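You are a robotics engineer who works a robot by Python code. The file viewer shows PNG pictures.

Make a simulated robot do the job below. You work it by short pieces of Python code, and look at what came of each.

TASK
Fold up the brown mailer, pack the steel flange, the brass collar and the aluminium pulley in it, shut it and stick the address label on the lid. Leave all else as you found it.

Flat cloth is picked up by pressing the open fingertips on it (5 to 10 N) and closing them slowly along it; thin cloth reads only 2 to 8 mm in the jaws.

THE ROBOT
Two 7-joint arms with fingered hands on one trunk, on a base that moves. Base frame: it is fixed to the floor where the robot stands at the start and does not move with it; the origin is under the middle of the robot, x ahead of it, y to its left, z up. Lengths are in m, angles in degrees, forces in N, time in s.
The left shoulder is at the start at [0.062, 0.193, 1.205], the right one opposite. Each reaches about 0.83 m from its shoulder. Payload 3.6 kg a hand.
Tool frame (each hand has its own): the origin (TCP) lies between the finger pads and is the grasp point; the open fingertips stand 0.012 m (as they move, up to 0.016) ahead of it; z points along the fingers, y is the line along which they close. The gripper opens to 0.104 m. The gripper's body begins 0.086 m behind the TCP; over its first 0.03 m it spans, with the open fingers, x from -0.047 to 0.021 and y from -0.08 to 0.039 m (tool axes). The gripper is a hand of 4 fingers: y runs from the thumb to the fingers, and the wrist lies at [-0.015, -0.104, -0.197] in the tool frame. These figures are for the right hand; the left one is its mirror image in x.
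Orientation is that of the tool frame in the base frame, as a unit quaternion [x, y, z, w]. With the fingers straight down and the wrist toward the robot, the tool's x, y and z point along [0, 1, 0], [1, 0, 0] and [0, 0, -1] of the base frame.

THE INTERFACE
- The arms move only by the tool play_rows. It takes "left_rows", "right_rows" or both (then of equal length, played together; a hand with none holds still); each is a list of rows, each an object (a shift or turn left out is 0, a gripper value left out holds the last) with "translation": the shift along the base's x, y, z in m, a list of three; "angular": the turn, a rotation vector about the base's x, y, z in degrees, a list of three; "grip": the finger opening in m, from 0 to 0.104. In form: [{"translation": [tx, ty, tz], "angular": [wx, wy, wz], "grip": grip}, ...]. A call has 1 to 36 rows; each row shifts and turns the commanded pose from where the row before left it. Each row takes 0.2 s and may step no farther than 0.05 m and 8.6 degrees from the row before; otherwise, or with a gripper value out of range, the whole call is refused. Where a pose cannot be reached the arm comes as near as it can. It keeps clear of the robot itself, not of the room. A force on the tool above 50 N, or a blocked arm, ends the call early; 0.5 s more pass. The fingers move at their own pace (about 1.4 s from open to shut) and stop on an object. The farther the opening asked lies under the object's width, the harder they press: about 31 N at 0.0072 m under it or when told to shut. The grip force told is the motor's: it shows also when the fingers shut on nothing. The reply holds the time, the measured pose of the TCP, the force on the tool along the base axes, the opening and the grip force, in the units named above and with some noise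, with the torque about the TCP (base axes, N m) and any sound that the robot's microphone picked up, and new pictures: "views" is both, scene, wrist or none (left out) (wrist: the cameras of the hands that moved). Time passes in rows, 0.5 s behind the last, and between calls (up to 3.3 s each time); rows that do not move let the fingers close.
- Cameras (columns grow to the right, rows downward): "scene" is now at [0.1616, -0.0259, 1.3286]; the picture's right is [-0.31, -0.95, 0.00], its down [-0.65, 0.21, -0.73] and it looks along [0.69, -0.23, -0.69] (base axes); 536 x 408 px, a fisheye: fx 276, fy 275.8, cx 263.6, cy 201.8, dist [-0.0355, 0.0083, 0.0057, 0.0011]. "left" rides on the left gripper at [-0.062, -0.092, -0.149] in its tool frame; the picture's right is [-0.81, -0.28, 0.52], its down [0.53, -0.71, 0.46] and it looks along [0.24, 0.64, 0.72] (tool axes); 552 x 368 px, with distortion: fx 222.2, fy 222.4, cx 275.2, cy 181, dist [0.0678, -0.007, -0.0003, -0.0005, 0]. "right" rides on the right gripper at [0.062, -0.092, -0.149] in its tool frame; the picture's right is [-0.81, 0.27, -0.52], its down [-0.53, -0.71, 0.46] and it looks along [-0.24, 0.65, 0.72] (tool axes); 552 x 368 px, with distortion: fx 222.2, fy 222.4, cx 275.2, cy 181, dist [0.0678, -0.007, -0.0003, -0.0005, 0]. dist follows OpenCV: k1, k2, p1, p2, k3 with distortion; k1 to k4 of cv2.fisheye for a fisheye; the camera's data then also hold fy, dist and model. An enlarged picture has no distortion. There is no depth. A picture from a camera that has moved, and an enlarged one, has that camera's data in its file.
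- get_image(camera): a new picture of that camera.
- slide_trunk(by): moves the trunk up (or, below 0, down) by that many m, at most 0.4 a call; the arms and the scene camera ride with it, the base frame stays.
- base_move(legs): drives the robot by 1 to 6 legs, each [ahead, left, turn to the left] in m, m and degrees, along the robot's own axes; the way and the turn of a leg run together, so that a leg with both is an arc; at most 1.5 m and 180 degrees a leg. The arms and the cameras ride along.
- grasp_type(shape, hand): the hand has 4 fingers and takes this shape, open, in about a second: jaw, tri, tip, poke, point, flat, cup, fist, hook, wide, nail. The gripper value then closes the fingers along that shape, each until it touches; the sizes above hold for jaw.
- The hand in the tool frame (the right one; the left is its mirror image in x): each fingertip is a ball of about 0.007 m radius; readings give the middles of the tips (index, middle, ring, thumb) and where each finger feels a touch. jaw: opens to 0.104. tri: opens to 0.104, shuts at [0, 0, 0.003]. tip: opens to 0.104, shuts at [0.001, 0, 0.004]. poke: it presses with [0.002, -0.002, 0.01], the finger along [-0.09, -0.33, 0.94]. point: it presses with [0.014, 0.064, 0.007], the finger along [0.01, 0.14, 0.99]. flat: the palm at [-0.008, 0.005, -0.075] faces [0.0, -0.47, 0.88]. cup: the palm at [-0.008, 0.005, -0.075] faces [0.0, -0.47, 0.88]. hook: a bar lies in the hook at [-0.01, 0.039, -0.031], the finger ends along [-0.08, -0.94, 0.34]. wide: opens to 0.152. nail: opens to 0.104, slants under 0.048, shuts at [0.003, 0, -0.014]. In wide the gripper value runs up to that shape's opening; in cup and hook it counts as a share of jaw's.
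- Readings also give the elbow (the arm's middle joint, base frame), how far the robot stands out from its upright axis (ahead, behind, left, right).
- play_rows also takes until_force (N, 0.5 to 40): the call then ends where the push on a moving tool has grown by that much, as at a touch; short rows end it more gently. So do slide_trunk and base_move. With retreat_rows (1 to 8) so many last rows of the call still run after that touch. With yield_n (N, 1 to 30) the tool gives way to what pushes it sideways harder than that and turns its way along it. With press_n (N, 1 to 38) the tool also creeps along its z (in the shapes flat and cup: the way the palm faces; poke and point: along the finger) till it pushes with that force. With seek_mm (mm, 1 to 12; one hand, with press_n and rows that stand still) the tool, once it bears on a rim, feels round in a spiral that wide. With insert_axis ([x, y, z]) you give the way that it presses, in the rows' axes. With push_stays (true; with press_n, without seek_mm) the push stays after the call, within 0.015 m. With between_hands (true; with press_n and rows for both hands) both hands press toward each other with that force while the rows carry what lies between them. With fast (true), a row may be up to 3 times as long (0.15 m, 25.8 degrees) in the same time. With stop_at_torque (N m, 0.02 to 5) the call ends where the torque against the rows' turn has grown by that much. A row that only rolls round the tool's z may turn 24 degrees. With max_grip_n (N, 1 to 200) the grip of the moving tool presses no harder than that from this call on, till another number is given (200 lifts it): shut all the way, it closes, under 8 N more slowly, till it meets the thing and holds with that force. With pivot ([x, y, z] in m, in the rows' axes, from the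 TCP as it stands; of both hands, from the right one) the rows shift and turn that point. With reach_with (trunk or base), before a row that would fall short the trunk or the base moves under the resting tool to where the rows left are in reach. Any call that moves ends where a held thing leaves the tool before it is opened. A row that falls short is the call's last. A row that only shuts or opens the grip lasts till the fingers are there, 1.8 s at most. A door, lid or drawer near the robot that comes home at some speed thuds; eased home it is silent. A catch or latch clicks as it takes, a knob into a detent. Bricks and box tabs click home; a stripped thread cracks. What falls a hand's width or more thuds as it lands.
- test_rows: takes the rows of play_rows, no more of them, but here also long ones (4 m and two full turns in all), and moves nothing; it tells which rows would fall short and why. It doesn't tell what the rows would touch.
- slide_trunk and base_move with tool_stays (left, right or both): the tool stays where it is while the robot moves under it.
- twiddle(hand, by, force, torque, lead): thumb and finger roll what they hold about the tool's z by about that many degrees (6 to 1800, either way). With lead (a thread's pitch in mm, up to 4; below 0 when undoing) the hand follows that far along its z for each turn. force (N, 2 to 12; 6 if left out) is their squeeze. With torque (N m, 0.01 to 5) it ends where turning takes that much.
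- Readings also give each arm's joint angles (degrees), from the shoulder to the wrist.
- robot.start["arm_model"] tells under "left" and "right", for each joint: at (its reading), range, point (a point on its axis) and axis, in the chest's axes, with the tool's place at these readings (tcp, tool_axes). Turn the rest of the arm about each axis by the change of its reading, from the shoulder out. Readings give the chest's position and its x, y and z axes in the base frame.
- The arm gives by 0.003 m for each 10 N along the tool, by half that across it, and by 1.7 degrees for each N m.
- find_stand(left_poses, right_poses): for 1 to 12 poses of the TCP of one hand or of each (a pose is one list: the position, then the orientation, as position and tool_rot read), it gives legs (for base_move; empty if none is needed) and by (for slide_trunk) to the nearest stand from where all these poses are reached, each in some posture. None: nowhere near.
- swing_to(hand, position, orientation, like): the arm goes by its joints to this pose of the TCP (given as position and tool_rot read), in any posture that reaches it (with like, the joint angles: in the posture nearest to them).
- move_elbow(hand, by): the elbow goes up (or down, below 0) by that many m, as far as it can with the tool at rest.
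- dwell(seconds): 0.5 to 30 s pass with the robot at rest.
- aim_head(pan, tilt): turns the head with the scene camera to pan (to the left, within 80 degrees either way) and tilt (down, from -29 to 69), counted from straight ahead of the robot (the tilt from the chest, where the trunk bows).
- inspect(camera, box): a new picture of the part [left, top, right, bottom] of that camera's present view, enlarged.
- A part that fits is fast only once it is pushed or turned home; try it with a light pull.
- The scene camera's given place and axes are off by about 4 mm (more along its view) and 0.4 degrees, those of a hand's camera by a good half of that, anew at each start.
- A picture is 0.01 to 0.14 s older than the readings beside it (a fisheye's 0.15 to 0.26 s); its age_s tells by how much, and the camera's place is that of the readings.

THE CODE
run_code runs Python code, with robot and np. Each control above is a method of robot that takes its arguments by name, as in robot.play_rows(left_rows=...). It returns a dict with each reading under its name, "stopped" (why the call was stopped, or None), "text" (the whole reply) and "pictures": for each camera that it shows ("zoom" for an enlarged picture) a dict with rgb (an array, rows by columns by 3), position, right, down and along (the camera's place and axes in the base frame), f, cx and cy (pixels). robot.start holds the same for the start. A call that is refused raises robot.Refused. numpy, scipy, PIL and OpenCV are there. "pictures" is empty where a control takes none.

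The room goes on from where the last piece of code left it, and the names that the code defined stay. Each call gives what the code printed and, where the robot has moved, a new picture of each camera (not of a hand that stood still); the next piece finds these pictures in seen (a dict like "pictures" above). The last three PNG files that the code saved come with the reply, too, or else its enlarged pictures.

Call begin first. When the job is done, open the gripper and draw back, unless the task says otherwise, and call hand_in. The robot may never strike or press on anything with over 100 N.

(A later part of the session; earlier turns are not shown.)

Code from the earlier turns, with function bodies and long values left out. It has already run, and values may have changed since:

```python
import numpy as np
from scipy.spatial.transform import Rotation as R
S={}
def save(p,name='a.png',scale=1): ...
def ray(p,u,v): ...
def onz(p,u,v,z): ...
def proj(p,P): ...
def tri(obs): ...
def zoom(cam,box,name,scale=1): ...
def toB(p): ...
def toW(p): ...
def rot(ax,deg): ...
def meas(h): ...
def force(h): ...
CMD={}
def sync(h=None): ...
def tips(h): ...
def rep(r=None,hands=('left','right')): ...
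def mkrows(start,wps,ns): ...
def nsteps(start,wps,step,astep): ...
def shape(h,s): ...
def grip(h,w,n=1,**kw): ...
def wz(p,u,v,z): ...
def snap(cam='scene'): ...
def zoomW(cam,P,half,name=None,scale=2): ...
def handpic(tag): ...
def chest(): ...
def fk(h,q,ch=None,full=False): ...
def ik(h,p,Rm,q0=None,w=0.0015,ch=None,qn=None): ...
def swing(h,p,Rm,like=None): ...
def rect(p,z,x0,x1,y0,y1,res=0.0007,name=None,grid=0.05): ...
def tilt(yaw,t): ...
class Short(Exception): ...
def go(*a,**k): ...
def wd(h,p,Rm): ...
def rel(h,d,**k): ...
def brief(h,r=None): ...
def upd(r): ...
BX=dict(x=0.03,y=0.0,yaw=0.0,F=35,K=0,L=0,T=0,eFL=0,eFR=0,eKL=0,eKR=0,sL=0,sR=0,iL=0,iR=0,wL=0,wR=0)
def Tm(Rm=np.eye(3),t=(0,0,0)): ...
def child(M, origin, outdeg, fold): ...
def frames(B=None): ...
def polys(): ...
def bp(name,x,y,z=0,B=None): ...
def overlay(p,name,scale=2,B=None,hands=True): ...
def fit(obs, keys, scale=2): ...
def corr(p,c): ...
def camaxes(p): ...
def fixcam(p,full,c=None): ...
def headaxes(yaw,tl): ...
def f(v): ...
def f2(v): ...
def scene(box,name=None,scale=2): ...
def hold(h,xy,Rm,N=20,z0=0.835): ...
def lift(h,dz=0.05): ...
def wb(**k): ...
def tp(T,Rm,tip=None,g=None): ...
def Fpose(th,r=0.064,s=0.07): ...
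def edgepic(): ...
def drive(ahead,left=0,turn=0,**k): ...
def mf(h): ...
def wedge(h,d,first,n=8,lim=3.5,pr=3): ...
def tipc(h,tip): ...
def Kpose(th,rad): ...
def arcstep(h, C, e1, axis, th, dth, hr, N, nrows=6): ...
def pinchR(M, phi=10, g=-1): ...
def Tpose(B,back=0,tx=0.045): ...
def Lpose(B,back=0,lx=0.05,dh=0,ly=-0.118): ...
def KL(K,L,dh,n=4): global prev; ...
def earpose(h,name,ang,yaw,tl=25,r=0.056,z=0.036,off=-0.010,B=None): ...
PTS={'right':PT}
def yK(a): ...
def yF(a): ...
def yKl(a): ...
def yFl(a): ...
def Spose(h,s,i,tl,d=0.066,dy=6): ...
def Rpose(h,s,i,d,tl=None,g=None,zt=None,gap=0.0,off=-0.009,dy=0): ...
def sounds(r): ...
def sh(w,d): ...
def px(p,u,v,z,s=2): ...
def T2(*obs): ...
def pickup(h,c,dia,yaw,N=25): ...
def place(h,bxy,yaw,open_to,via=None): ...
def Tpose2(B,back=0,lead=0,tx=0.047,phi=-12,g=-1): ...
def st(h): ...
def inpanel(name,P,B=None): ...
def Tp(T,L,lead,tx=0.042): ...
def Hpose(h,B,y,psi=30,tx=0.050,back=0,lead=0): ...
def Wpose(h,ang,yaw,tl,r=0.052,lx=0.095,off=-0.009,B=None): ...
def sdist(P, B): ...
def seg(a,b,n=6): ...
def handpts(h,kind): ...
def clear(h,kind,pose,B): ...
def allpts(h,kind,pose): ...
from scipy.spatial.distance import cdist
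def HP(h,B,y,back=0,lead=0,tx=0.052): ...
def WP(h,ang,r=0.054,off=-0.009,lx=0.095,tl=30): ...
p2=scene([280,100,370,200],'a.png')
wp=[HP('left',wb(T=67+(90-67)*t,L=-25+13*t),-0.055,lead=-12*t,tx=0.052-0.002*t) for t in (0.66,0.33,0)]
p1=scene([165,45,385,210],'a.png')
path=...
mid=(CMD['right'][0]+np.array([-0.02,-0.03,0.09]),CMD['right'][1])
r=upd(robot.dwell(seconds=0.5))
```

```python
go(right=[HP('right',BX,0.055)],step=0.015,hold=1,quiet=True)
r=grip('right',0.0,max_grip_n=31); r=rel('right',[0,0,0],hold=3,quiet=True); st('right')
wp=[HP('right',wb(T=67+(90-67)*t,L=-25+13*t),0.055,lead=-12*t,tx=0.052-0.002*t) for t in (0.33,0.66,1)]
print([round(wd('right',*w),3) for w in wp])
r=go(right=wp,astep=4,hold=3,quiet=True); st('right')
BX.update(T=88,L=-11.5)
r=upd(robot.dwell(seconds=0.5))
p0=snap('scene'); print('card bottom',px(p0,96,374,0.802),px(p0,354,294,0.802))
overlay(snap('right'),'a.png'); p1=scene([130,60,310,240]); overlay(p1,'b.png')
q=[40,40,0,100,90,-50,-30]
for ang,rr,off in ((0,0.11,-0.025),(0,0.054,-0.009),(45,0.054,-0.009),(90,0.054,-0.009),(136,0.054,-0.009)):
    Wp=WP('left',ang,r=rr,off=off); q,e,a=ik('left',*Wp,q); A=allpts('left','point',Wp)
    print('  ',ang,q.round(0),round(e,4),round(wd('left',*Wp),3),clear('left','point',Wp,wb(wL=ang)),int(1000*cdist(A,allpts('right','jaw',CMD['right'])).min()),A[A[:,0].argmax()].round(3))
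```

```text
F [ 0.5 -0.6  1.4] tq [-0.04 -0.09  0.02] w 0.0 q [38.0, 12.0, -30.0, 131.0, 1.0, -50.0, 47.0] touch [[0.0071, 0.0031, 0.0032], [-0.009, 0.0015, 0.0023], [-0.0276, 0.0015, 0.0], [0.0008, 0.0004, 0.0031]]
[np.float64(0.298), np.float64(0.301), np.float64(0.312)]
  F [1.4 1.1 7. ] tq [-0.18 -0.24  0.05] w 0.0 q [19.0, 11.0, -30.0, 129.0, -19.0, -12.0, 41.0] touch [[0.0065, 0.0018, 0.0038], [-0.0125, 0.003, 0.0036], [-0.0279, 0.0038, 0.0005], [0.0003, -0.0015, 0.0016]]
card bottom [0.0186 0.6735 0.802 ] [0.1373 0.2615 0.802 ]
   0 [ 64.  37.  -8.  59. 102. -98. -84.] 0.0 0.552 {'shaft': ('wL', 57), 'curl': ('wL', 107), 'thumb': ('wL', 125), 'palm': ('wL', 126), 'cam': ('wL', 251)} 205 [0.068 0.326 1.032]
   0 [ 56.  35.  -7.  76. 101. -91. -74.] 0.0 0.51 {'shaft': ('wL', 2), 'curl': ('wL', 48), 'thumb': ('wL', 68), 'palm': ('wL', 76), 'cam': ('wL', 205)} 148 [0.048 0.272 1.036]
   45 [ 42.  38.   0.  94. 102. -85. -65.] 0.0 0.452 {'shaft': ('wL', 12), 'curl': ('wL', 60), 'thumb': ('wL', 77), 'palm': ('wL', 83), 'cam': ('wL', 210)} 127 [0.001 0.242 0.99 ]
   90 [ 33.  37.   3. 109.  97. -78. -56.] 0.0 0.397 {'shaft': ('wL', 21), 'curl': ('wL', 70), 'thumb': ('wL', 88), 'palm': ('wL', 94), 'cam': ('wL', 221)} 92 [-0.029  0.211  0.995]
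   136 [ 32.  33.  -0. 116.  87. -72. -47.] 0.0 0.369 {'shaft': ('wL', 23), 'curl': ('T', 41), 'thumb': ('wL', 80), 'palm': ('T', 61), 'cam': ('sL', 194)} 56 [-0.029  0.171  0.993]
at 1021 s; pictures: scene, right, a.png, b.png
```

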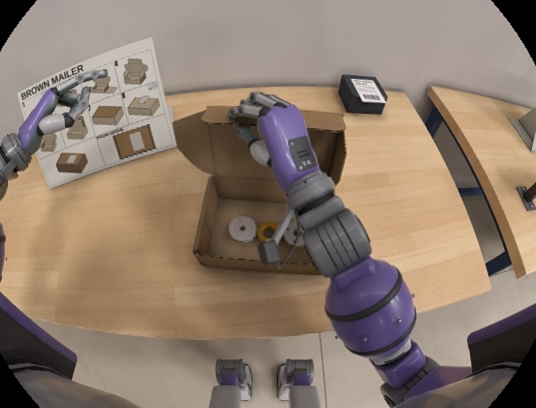

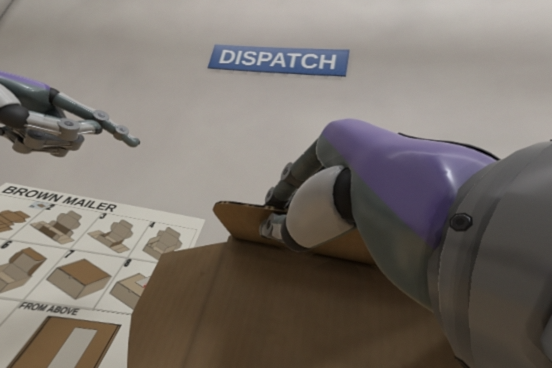

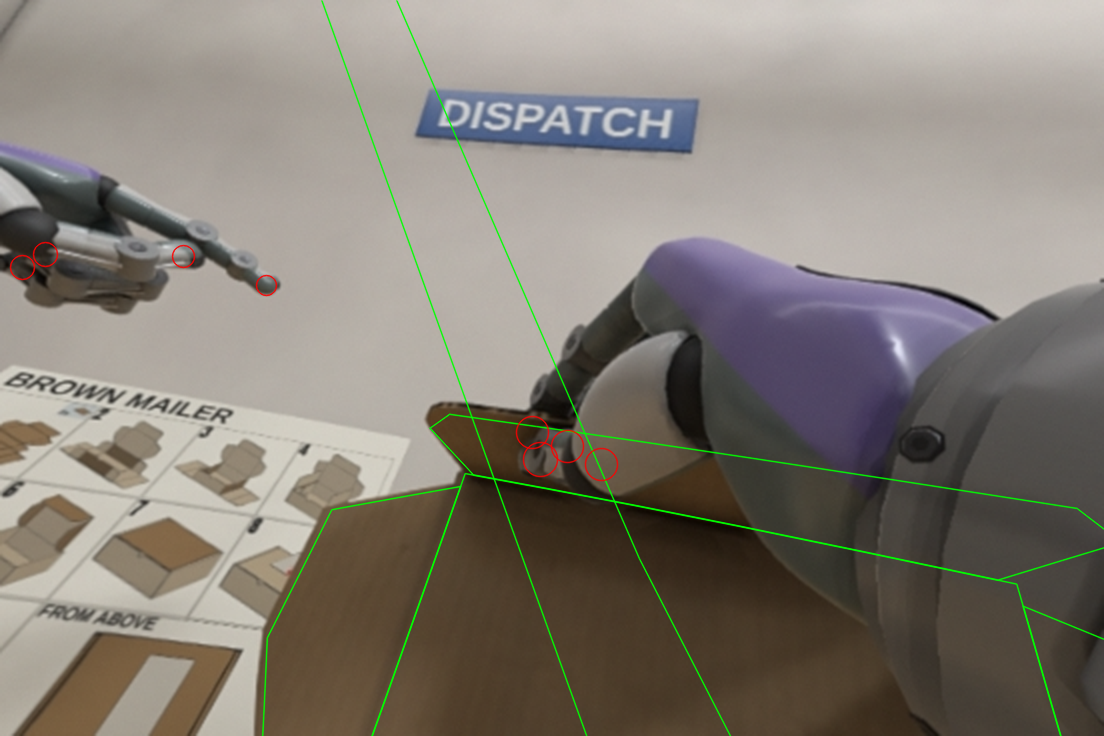

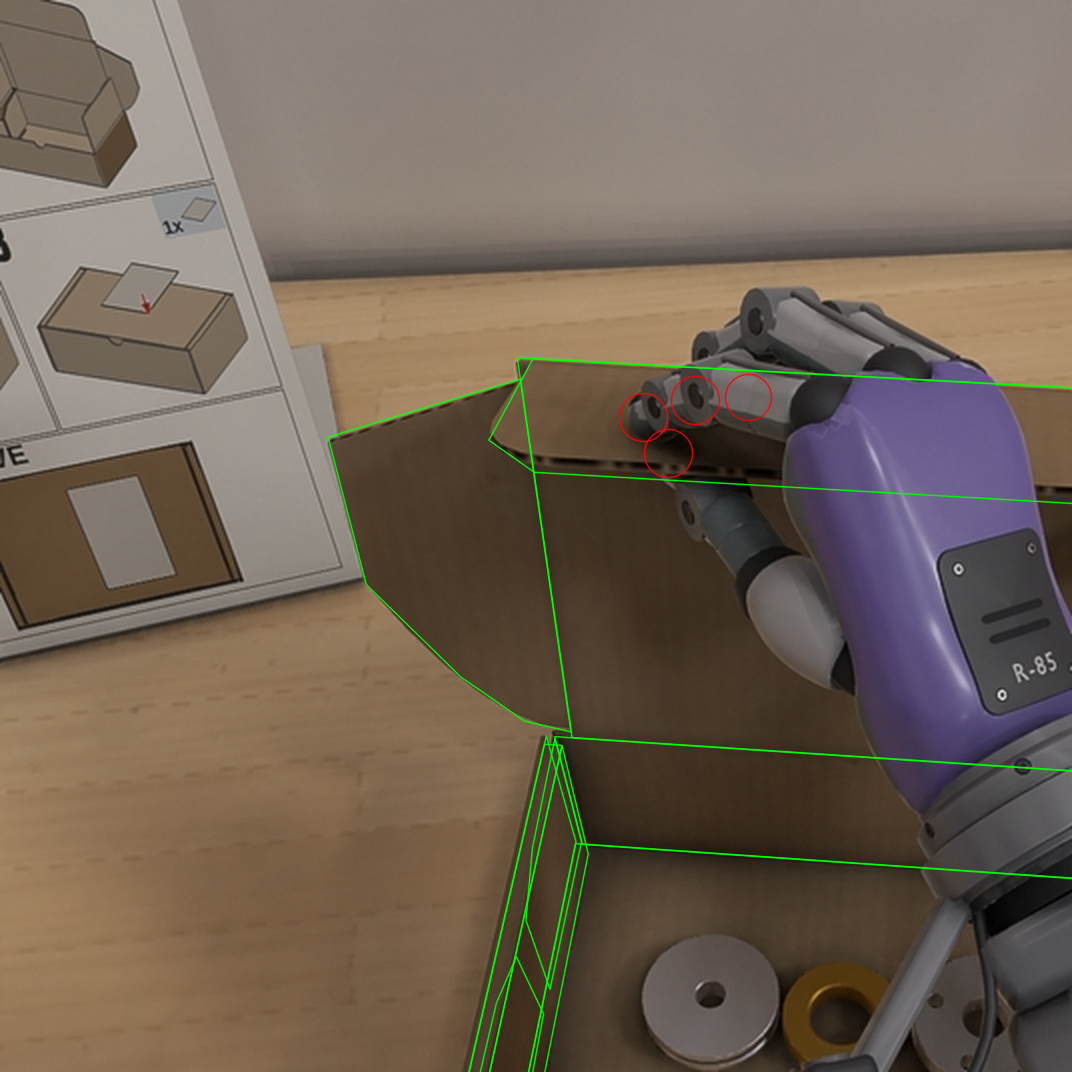

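```python
def WP(h,ang,r=0.054,off=-0.009,lx=0.095,tl=30):
    y0,y1=(74,60) if h=='right' else (-75,-68)
    return Wpose(h,ang,y0+(y1-y0)*ang/132,tl,r=r,off=off,lx=lx)
w0=Wpose('left',0,-70,25,r=0.10,off=-0.022,lx=0.11); print(ik('left',*w0,[56,35,-7,76,101,-91,-74])[0].round(0))
go(left=[w0]); 
go(left=[WP('left',0,off=-0.024)],step=0.02,hold=2); 
for seg_ in ([0,10,20],[32,45],[57,70,82,95]):
    r=go(left=[WP('left',a) for a in seg_],step=0.008,hold=3,quiet=True); st('left'); st('right')
BX['wL']=93
r=upd(robot.dwell(seconds=0.5))
p1=scene([160,90,300,230]); overlay(p1,'b.png')
```

```text
[ 52.  41.  -2.  83.  98. -86. -65.]
  | right_touch: [[0.0068, 0.0018, 0.0037], [-0.0128, 0.003, 0.0041], [-0.0264, 0.0038, -0.0001], [0.0003, -0.0011, 0.0011]]
left p [0.0186 0.2917 0.9517] err [1.  2.1 0.5] 0.8° F [ 0.3 -0.2 -0.1] w 0.0 0.0 q [ 54  48 -14  82 107 -78 -67]
  | left_mean force: [0.53, -0.24, -0.27]
  | right_mean force: [0.61, -0.95, 5.28]
  | right_touch: [[0.0058, 0.0016, 0.0038], [-0.0076, 0.0028, 0.0037], [-0.0268, 0.0034, 0.0001], [0.0008, -0.0017, 0.0021]]
left p [0.019  0.2428 0.9313] err [0.1 1.3 0.4] 0.3° F [ 0.3  0.  -1.1] w 0.0 0.1 q [ 54  42 -15  80 108 -77 -71]
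  F [ 2.   0.4 -0. ] tq [-0.05  0.12  0.09] w 0.096 q [46.0, 48.0, -12.0, 91.0, 111.0, -73.0, -68.0] touch [[-0.0201, 0.0606, -0.0196], None, None, None]
  F [-0.4  0.   6.2] tq [-0.14 -0.16  0.07] w 0.0 q [19.0, 11.0, -30.0, 129.0, -19.0, -12.0, 41.0] touch [[0.0052, 0.0026, 0.0032], [-0.0082, 0.0021, 0.0042], [-0.0268, 0.0036, 0.0], [0.0009, -0.0012, 0.002]]
  F [ 2.5  0.8 -0.1] tq [0.   0.08 0.16] w 0.0001 q [39.0, 50.0, -9.0, 99.0, 111.0, -69.0, -64.0] touch [[-0.0178, 0.0678, 0.005], None, None, None]
  F [-0.3  0.4  6.8] tq [-0.15 -0.22  0.15] w 0.0 q [20.0, 11.0, -30.0, 129.0, -19.0, -12.0, 41.0] touch [[0.0067, 0.0016, 0.0041], [-0.0147, 0.003, 0.0046], [-0.0277, 0.0035, -0.0006], [0.0003, -0.0008, 0.0023]]
  F [ 0.3  1.2 -0.1] tq [-0.02 -0.    0.01] w 0.0001 q [32.0, 51.0, -8.0, 112.0, 106.0, -60.0, -55.0] touch [[-0.0194, 0.0679, 0.0049], None, None, None]
  F [0.5 0.  5.8] tq [-0.13 -0.17  0.13] w 0.0 q [19.0, 11.0, -30.0, 129.0, -19.0, -12.0, 42.0] touch [[0.0057, 0.0021, 0.0042], [-0.0092, 0.0022, 0.0044], [-0.0267, 0.0031, 0.0002], [0.0006, -0.0006, 0.0022]]
at 1031 s; pictures: scene, left, b.png
```

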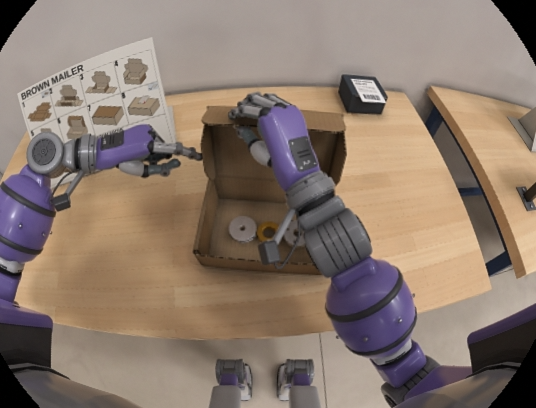

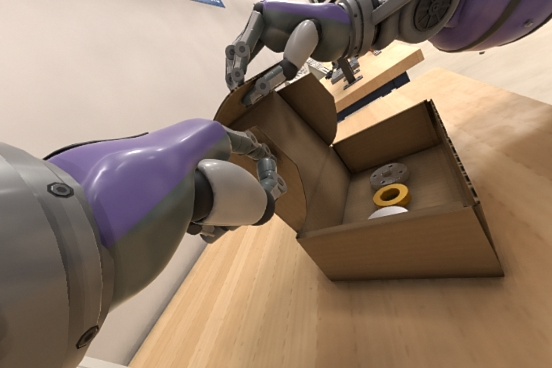

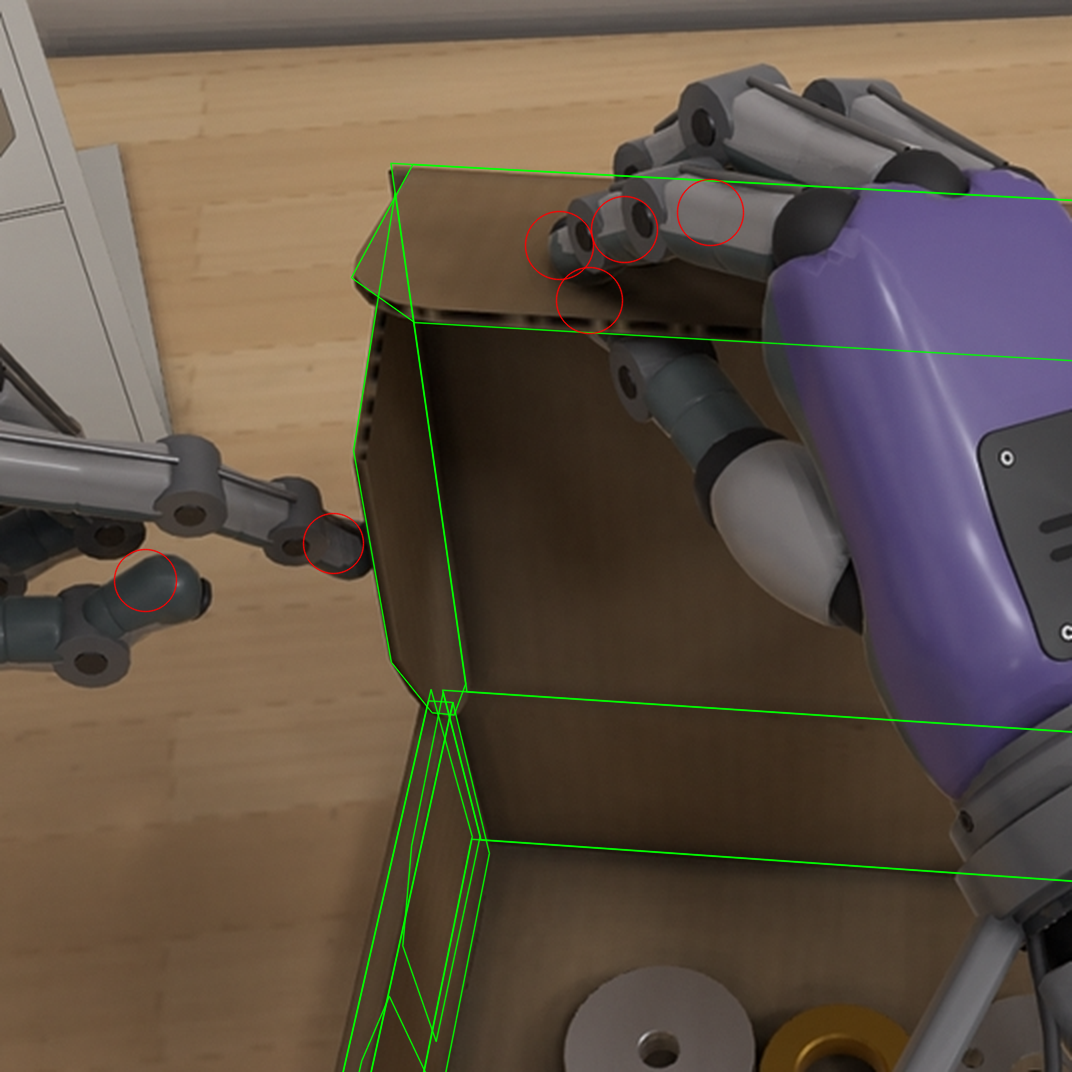

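```python
r=go(left=[WP('left',a) for a in (106,117,126,132)],step=0.008,hold=3,quiet=True); st('left'); st('right'); sounds(r)
r=go(left=[WP('left',a) for a in (122,110,95,80,65)],step=0.01,hold=3,quiet=True); st('left')
BX['wL']=90
r=upd(robot.dwell(seconds=0.5))
p2=scene([170,100,260,200],'a.png'); overlay(p2,'b.png')
```

```text
F [-0.9  2.1 -0.3] tq [-0.01  0.   -0.02] w 0.0 q [34.0, 49.0, -12.0, 115.0, 99.0, -56.0, -49.0] touch [[-0.0106, 0.0692, 0.0049], None, None, None]
  F [ 1.2 -0.2  5.6] tq [-0.11 -0.17  0.08] w 0.0 q [20.0, 11.0, -30.0, 129.0, -19.0, -12.0, 42.0] touch [[0.0051, 0.0014, 0.0038], [-0.0083, 0.003, 0.003], [-0.0274, 0.0042, -0.0009], [0.0014, -0.0012, 0.0022]]
  F [ 0.2 -0.2  0. ] tq [-0.    0.01  0.02] w 0.0959 q [35.0, 52.0, -7.0, 105.0, 110.0, -65.0, -62.0] touch None
at 1036 s; pictures: scene, left, a.png, b.png
```

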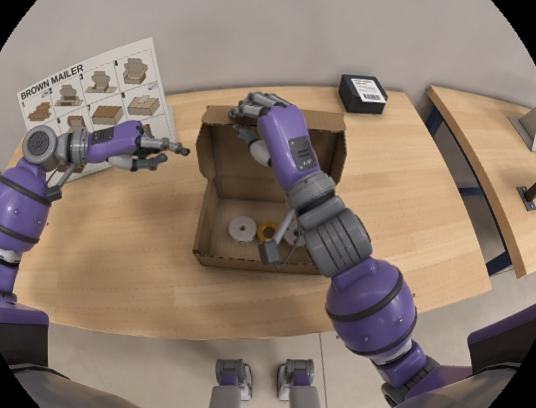

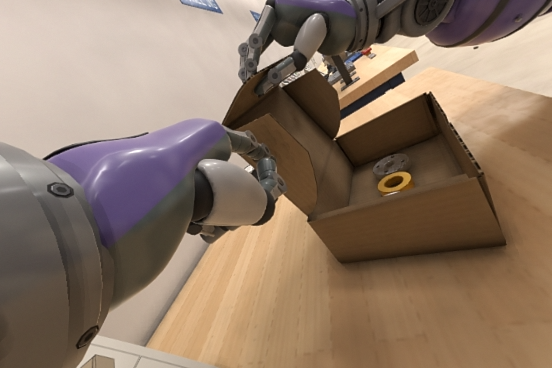

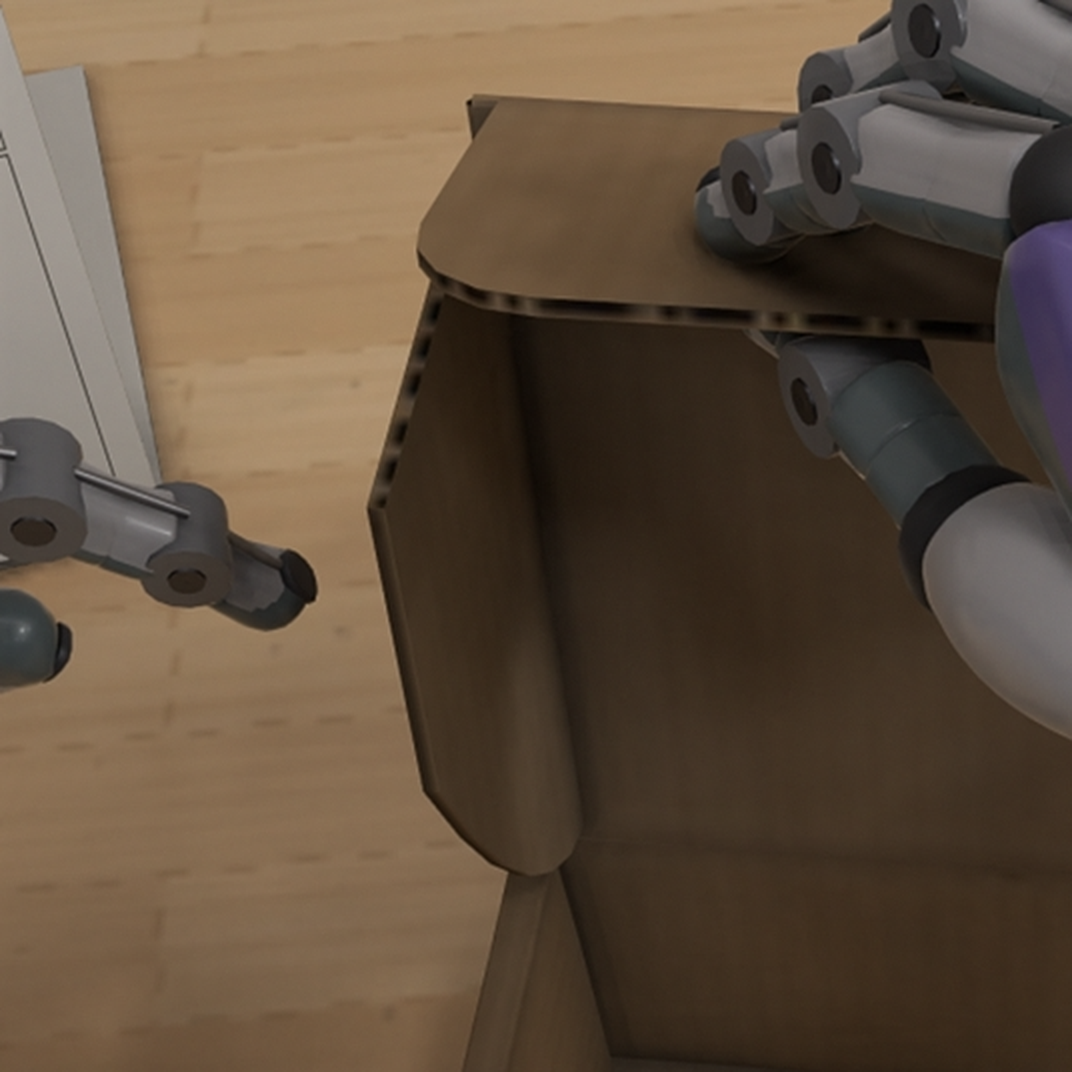

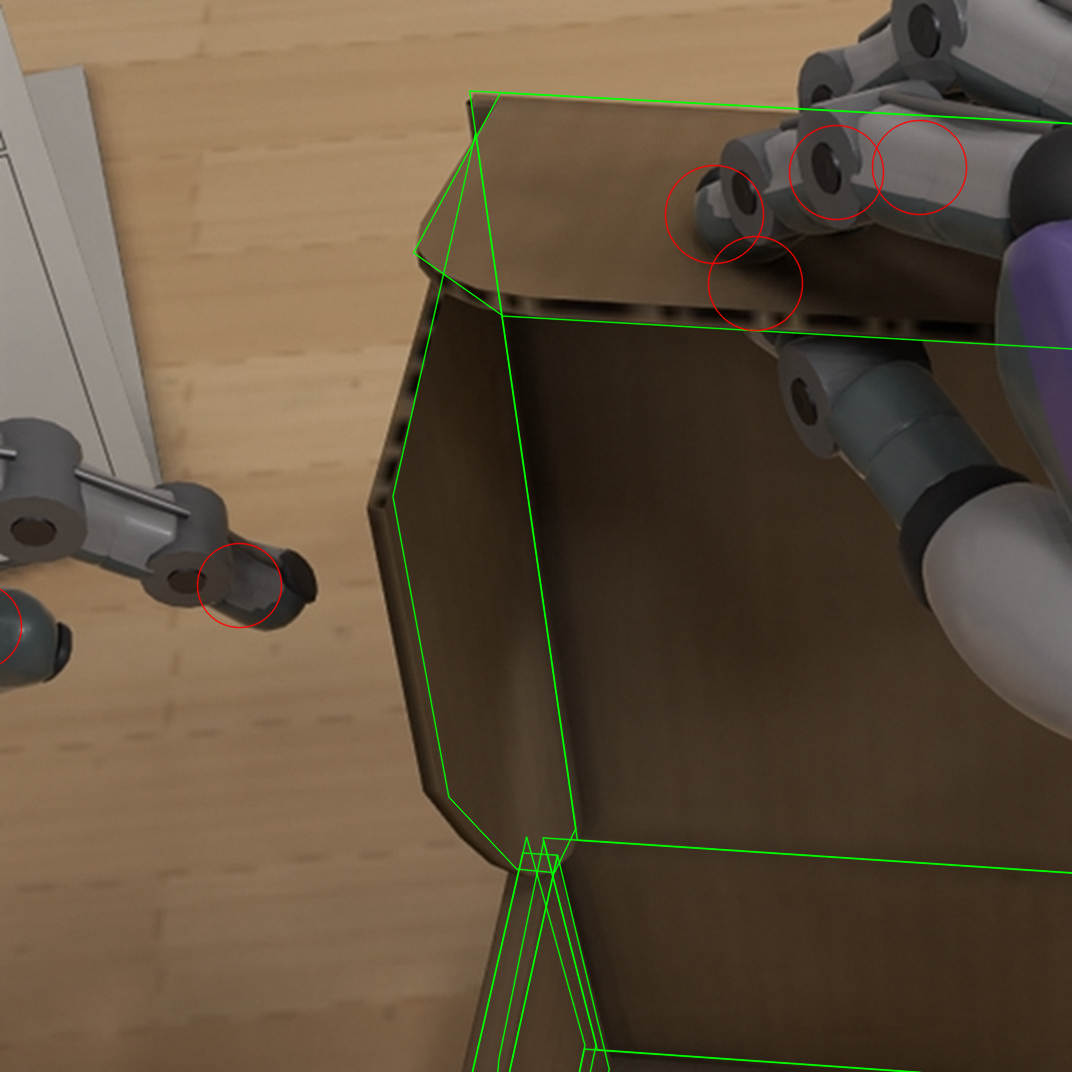

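```python
r=go(left=[WP('left',a) for a in (80,95,110,122,132,139)],step=0.008,hold=3,quiet=True); st('left'); st('right'); sounds(r)
r=go(left=[WP('left',a) for a in (125,110,95,80,65)],step=0.01,hold=3,quiet=True); st('left')
r=upd(robot.dwell(seconds=0.5))
p2=scene([170,100,260,200],'a.png'); overlay(p2,'b.png')
```

```text
F [-0.9  2.2 -0.6] tq [-0.02 -0.09 -0.06] w 0.0 q [35.0, 49.0, -14.0, 115.0, 98.0, -55.0, -48.0] touch [[-0.0108, 0.0696, 0.0047], None, None, None]
  F [ 1.7 -0.2  5.4] tq [-0.14 -0.16  0.07] w 0.0 q [20.0, 11.0, -30.0, 129.0, -19.0, -12.0, 41.0] touch [[0.0052, 0.002, 0.0039], [-0.0134, 0.0034, 0.0033], [-0.0264, 0.0042, 0.0], [0.0002, -0.0011, 0.0009]]
  F [-0.1  0.1 -0.1] tq [ 0.   -0.01  0.  ] w 0.0 q [35.0, 51.0, -7.0, 105.0, 110.0, -66.0, -61.0] touch None
at 1043 s; pictures: scene, left, a.png, b.png
```

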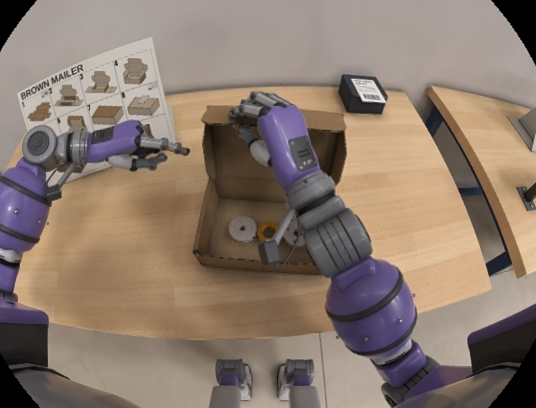

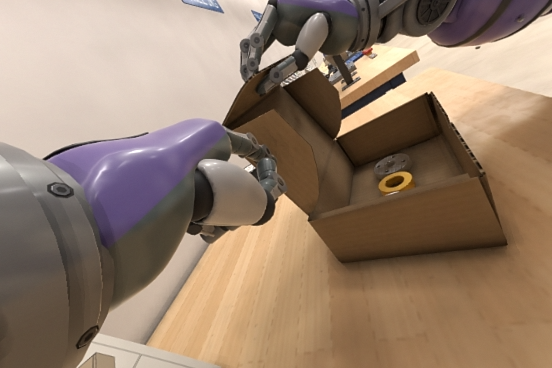

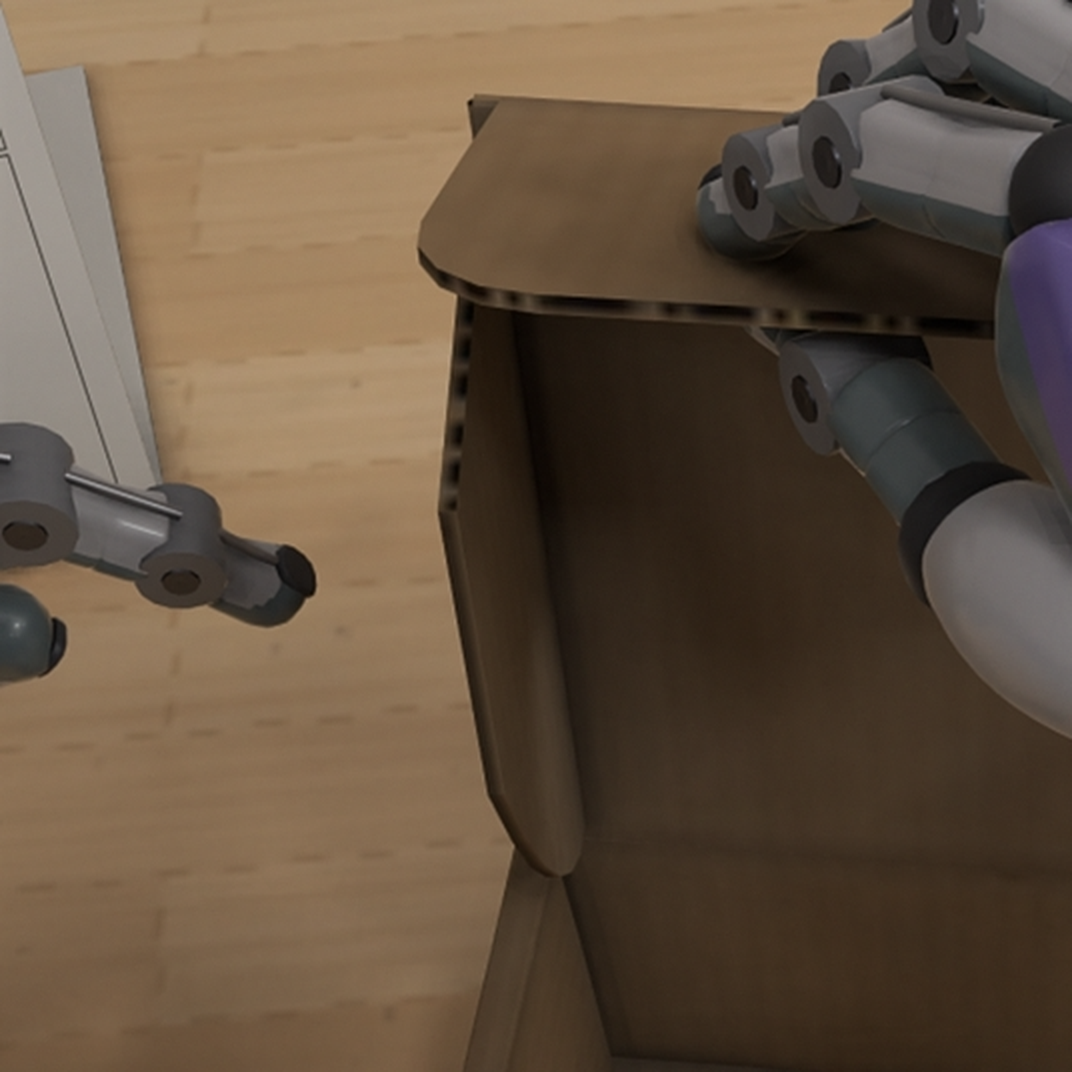

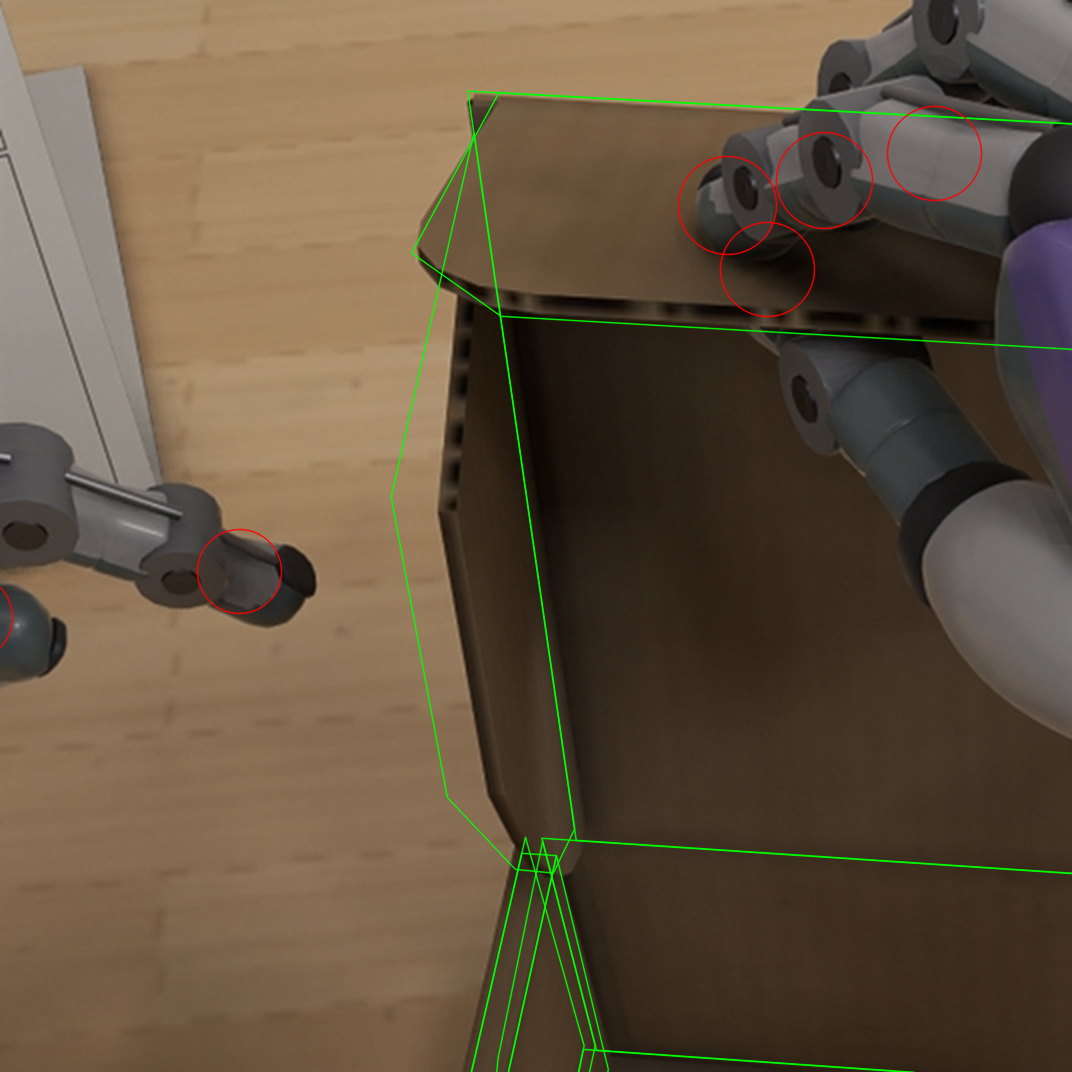

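```python
BX['wL']=97
r=go(right=[HP('right',wb(T=72,L=-11.5),0.055,lead=-3,tx=0.051)],astep=4,step=0.01,hold=3,quiet=True); st('right')
BX['T']=72
drive(-0.07,0,0,tool_stays='both'); sync('left'); sync('right')
wp=[HP('right',wb(T=70,L=L),0.055,lead=ld,tx=0.051) for L,ld in ((-5,-6),(2,-9),(9,-12))]
print([round(wd('right',*w),3) for w in wp])
r=go(right=wp,astep=4,step=0.012,hold=3,quiet=True); st('right')
BX.update(T=70,L=9)
r=upd(robot.dwell(seconds=0.5))
p1=scene([170,60,370,260]); overlay(p1,'b.png'); overlay(snap('left'),'a.png')
```

```text
  F [ 0.4 -0.9  1. ] tq [-0.08 -0.04  0.09] w 0.0 q [25.0, 14.0, -33.0, 134.0, -14.0, -29.0, 45.0] touch [[0.0058, 0.002, 0.0025], [-0.0101, 0.002, 0.0031], [-0.0271, 0.0021, -0.0014], [0.0009, -0.0007, 0.0026]]
None robot at [-0.5678  0.0345] 0.1999999999999993
[np.float64(0.329), np.float64(0.323), np.float64(0.321)]
  F [-0.5  2.3  3.4] tq [-0.08 -0.15  0.05] w 0.0 q [22.0, 10.0, -31.0, 127.0, -19.0, -12.0, 41.0] touch [[0.0063, 0.0008, 0.0046], [-0.0089, 0.0027, 0.0027], [-0.0271, 0.0034, -0.0005], [-0.0002, -0.0011, 0.0021]]
at 1049 s; pictures: scene, right, b.png, a.png
```

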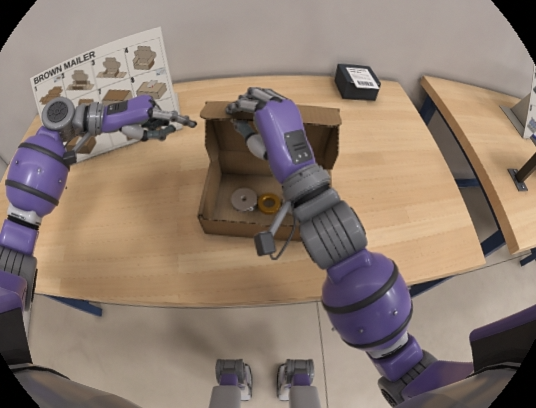

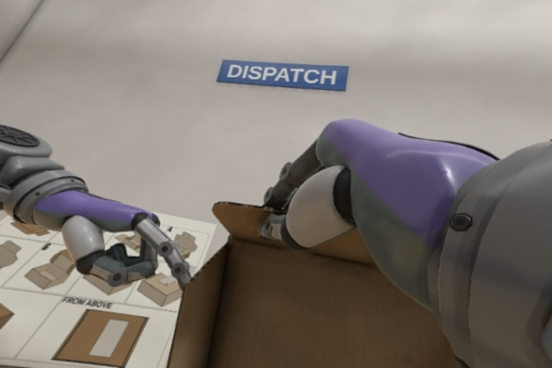

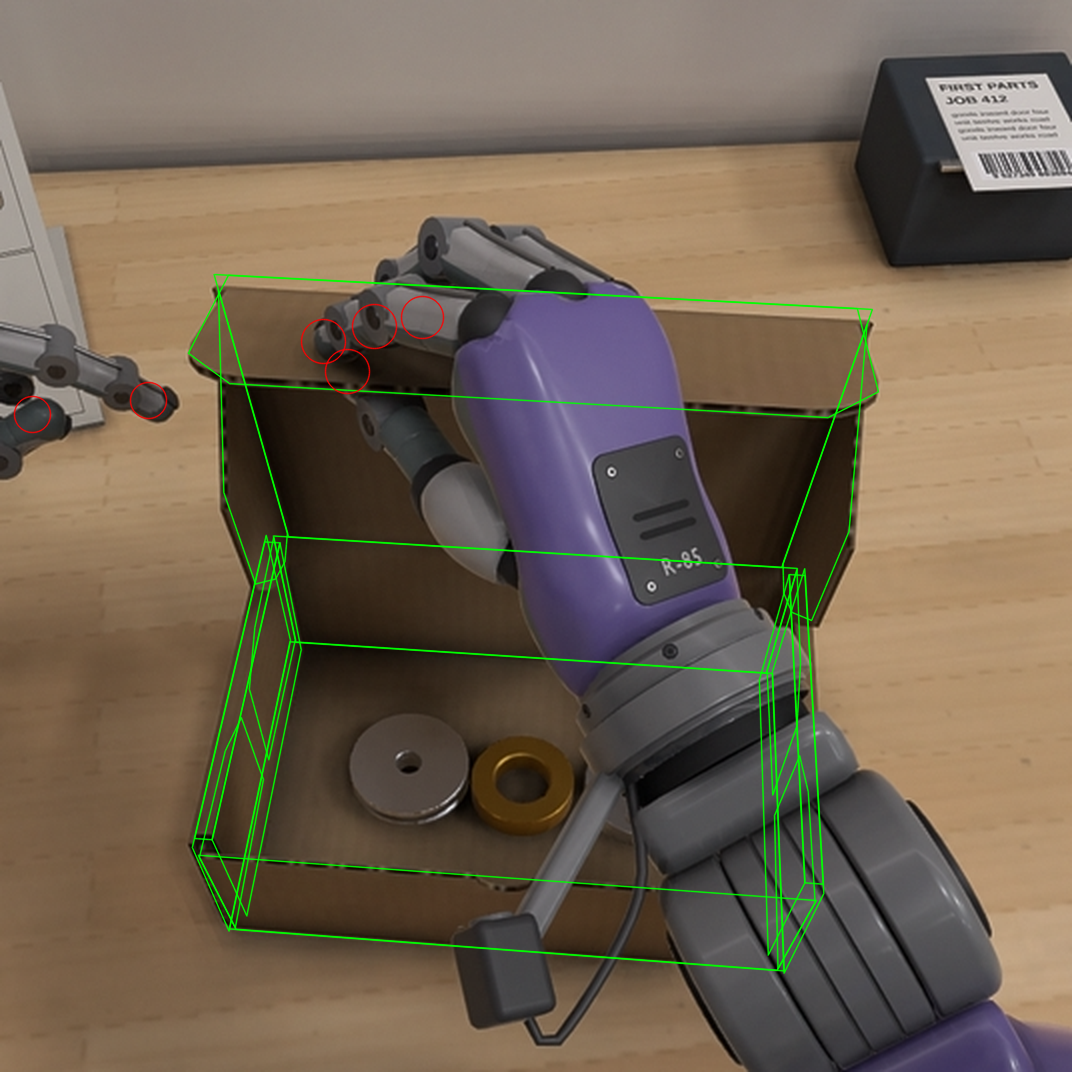

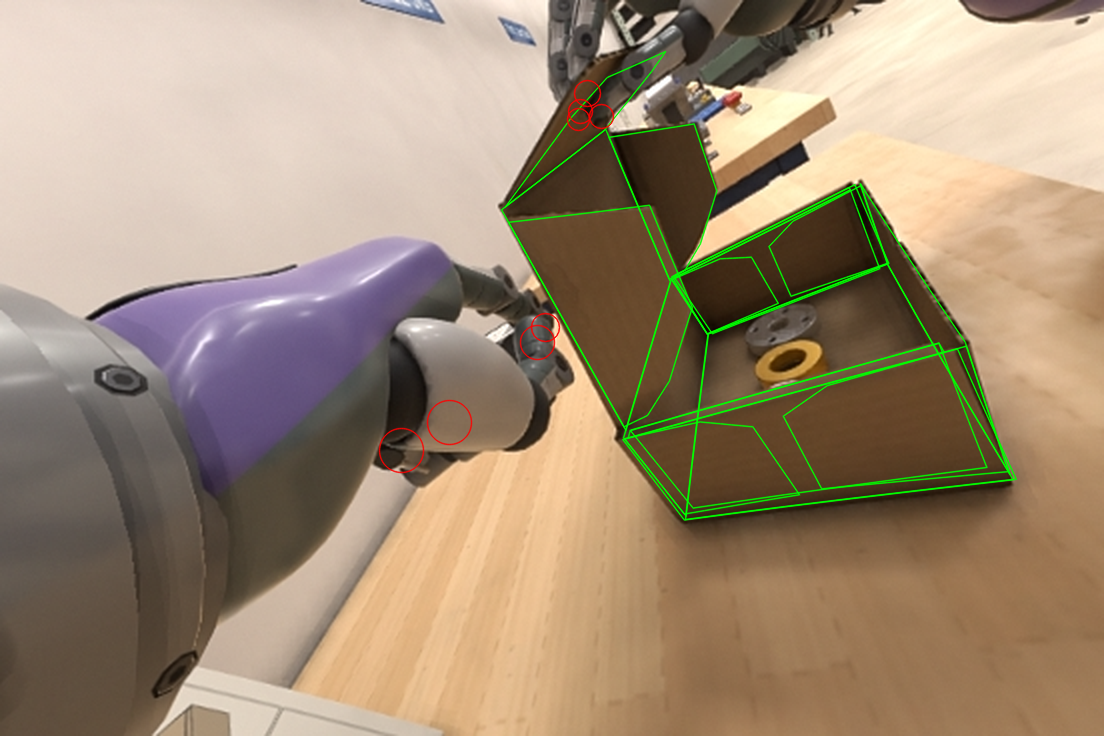

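```python
def LP(L,y=0.088,off=-0.009,lx=0.125,yaw=-72,tl=28): return tp(bp('L',lx,y,off,wb(L=L)),tilt(yaw,tl),PTS['left'])
q=S['left_joint angles']
for w,L in ((LP(9,0.15,-0.025),9),(LP(9,off=-0.025),9),(LP(9),9),(LP(30),30),(LP(50),50)):
    q,e,a=ik('left',*w,q); print(q.round(0),round(e,4),round(wd('left',*w),3),clear('left','point',w,wb(L=L)),int(1000*cdist(allpts('left','point',w),allpts('right','jaw',CMD['right'])).min()))
```

```text
[ 62.  42. -19.  81. 104. -76. -63.] 0.0 0.494 {'shaft': ('L', 54), 'curl': ('wL', 101), 'thumb': ('wL', 117), 'palm': ('L', 119), 'cam': ('T', 224)} 140
[ 61.  38. -22.  89.  99. -70. -55.] 0.0 0.47 {'shaft': ('L', 19), 'curl': ('wL', 44), 'thumb': ('wL', 55), 'palm': ('L', 64), 'cam': ('T', 163)} 97
[ 58.  40. -21.  93.  99. -69. -54.] 0.0 0.456 {'shaft': ('L', 3), 'curl': ('wL', 37), 'thumb': ('wL', 57), 'palm': ('T', 64), 'cam': ('T', 168)} 87
[ 48.  45. -17. 103. 100. -65. -52.] 0.0 0.42 {'shaft': ('L', 11), 'curl': ('wL', 39), 'thumb': ('wL', 57), 'palm': ('L', 68), 'cam': ('T', 169)} 63
[ 38.  47. -14. 109. 101. -62. -54.] 0.0 0.397 {'shaft': ('L', 16), 'curl': ('wL', 40), 'thumb': ('wL', 57), 'palm': ('L', 74), 'cam': ('T', 177)} 73
at 1049 s; pictures: none, as the robot has not moved
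```

```python
go(left=[LP(9,0.15,-0.028),LP(9,off=-0.028),LP(9,off=-0.012)],step=0.02,hold=2,quiet=True); st('left')
grip('right',0.045)
w=HP('right',BX,0.055,lead=-12,tx=0.051,back=0.07); print(wd('right',*w))
go(right=[w],step=0.02,quiet=True)
w2=(w[0]+np.array([-0.04,-0.14,0.0]),w[1]); print(wd('right',*w2))
go(right=[w2,(w2[0]+np.array([0.0,-0.12,-0.02]),rot('z',15)@w[1])],hold=2); st('left')
shape('right','point')
p1=scene([170,60,370,260]); overlay(p1,'b.png'); overlay(snap('left'),'a.png')
```

```text
F [ 0.4 -0.2  0.3] tq [0.01 0.04 0.02] w 0.0 q [58.0, 40.0, -21.0, 92.0, 99.0, -69.0, -54.0] touch [[-0.0193, 0.0512, -0.0354], None, None, None]
0.2601085100225891
0.23631543477808975
  | right hand out of reach, approached as far as the arm can: row 3 (row 3: joint 4 at its end (1 is at the shoulder); short by 0.03 m and 0.0 degrees)
right p [-0.1687 -0.0196  1.0654] err [ 25.1 204.   18.5] 14.8° F [-0.2 -0.  -0.1] w 0.0463 0.1 q [  5  27 -16 144 -11  -8  47]
resync right [0.0251 0.204  0.0185]
['right hand out of reach, approached as far as the arm can: row 3 (row 3: joint 4 at its end (1 is at the shoulder); short by 0.03 m and 0.0 degrees)']
Traceback (most recent call last):
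  File "code125", line 6, in <module>
    go(right=[w2,(w2[0]+np.array([0.0,-0.12,-0.02]),rot('z',15)@w[1])],hold=2); st('left')
    ~~^^^^^^^^^^^^^^^^^^^^^^^^^^^^^^^^^^^^^^^^^^^^^^^^^^^^^^^^^^^^^^^^^^^^^^^^
  File "code14", line 9, in go
    print([l for l in r['text'].split('\n') if 'out of reach' in l]); raise Short()
                                                                      ^^^^^^^^^^^^^
Short
at 1056 s; pictures: scene, right, left
```

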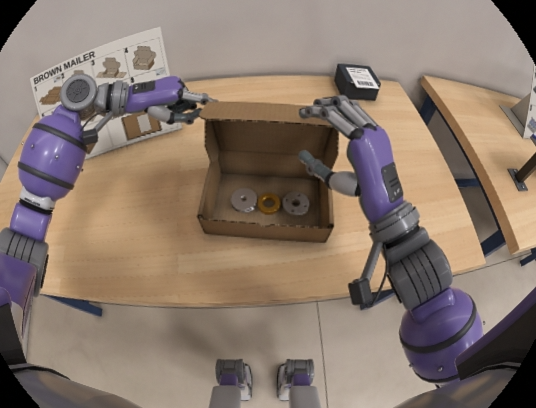

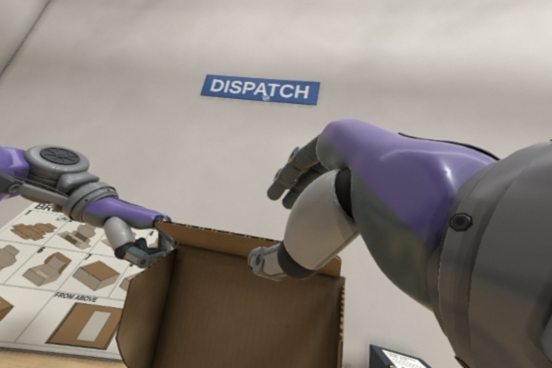

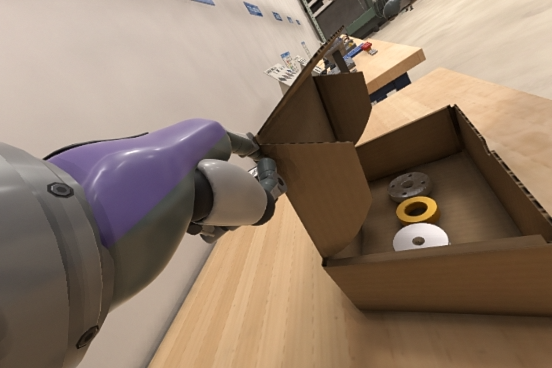

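```python
def wdpath(h,ws,n=5):
    out=[];P0,R0=CMD[h]
    for w in ws:
        rv=R.from_matrix(w[1]@R0.T).as_rotvec()
        out+= [round(float(wd(h,P0+(w[0]-P0)*t,R.from_rotvec(rv*t).as_matrix()@R0)),3) for t in np.linspace(0,1,n)[1:]]; P0,R0=w[0],w[1]
    return out
P,Rm=CMD['right']; Rn=rot('z',35)@Rm
ws=[(P+np.array([0,0,0.0]),rot('z',20)@Rm),(P+np.array([0.0,-0.06,0.0]),Rn),(P+np.array([0.0,-0.22,-0.02]),Rn)]
print(wdpath('right',ws)); print([clear('right','jaw',w,BX) for w in ws])
go(right=ws,hold=1); st('left')
shape('right','point')
p1=scene([170,60,370,260]); overlay(p1,'b.png'); overlay(snap('left'),'a.png')
```

```text
[0.251, 0.261, 0.272, 0.286, 0.299, 0.314, 0.331, 0.348, 0.367, 0.39, 0.415, 0.442]
[{'fing': ('T', 24), 'thumb': ('T', 47), 'palm': ('T', 92), 'cam': ('T', 197)}, {'fing': ('T', 35), 'thumb': ('T', 50), 'palm': ('T', 120), 'cam': ('wR', 216)}, {'fing': ('T', 171), 'thumb': ('wR', 179), 'palm': ('T', 258), 'cam': ('sR', 331)}]
  | left_touch: [[-0.0204, 0.0542, -0.0389], -, -, -]
right p [-0.1671 -0.24    1.0451] err [ 1.5 -0.4 -0.3] 0.4° F [-0.2 -0.5  0.4] w 0.0463 0.1 q [ 7 75 -6 97 13 67 74]
Traceback (most recent call last):
  File "code126", line 10, in <module>
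    go(right=ws,hold=1); st('left')
                         ~~^^^^^^^^
  File "code103", line 2, in st
    t=(RW.T@np.array(S[h+'_torque'])); print('  F',(RW.T@np.array(S.get(h+'_mean force'))).round(1),'tq',t.round(2),'w',S[h+'_grip_width'],'q',np.round(S[h+'_joint angles']).tolist(),'touch',S.get(h+'_touch'))
                                                    ~~~~^~~~~~~~~~~~~~~~~~~~~~~~~~~~~~~~~
ValueError: matmul: Input operand 1 does not have enough dimensions (has 0, gufunc core with signature (n?,k),(k,m?)->(n?,m?) requires 1)
at 1059 s; pictures: scene, right, left
```

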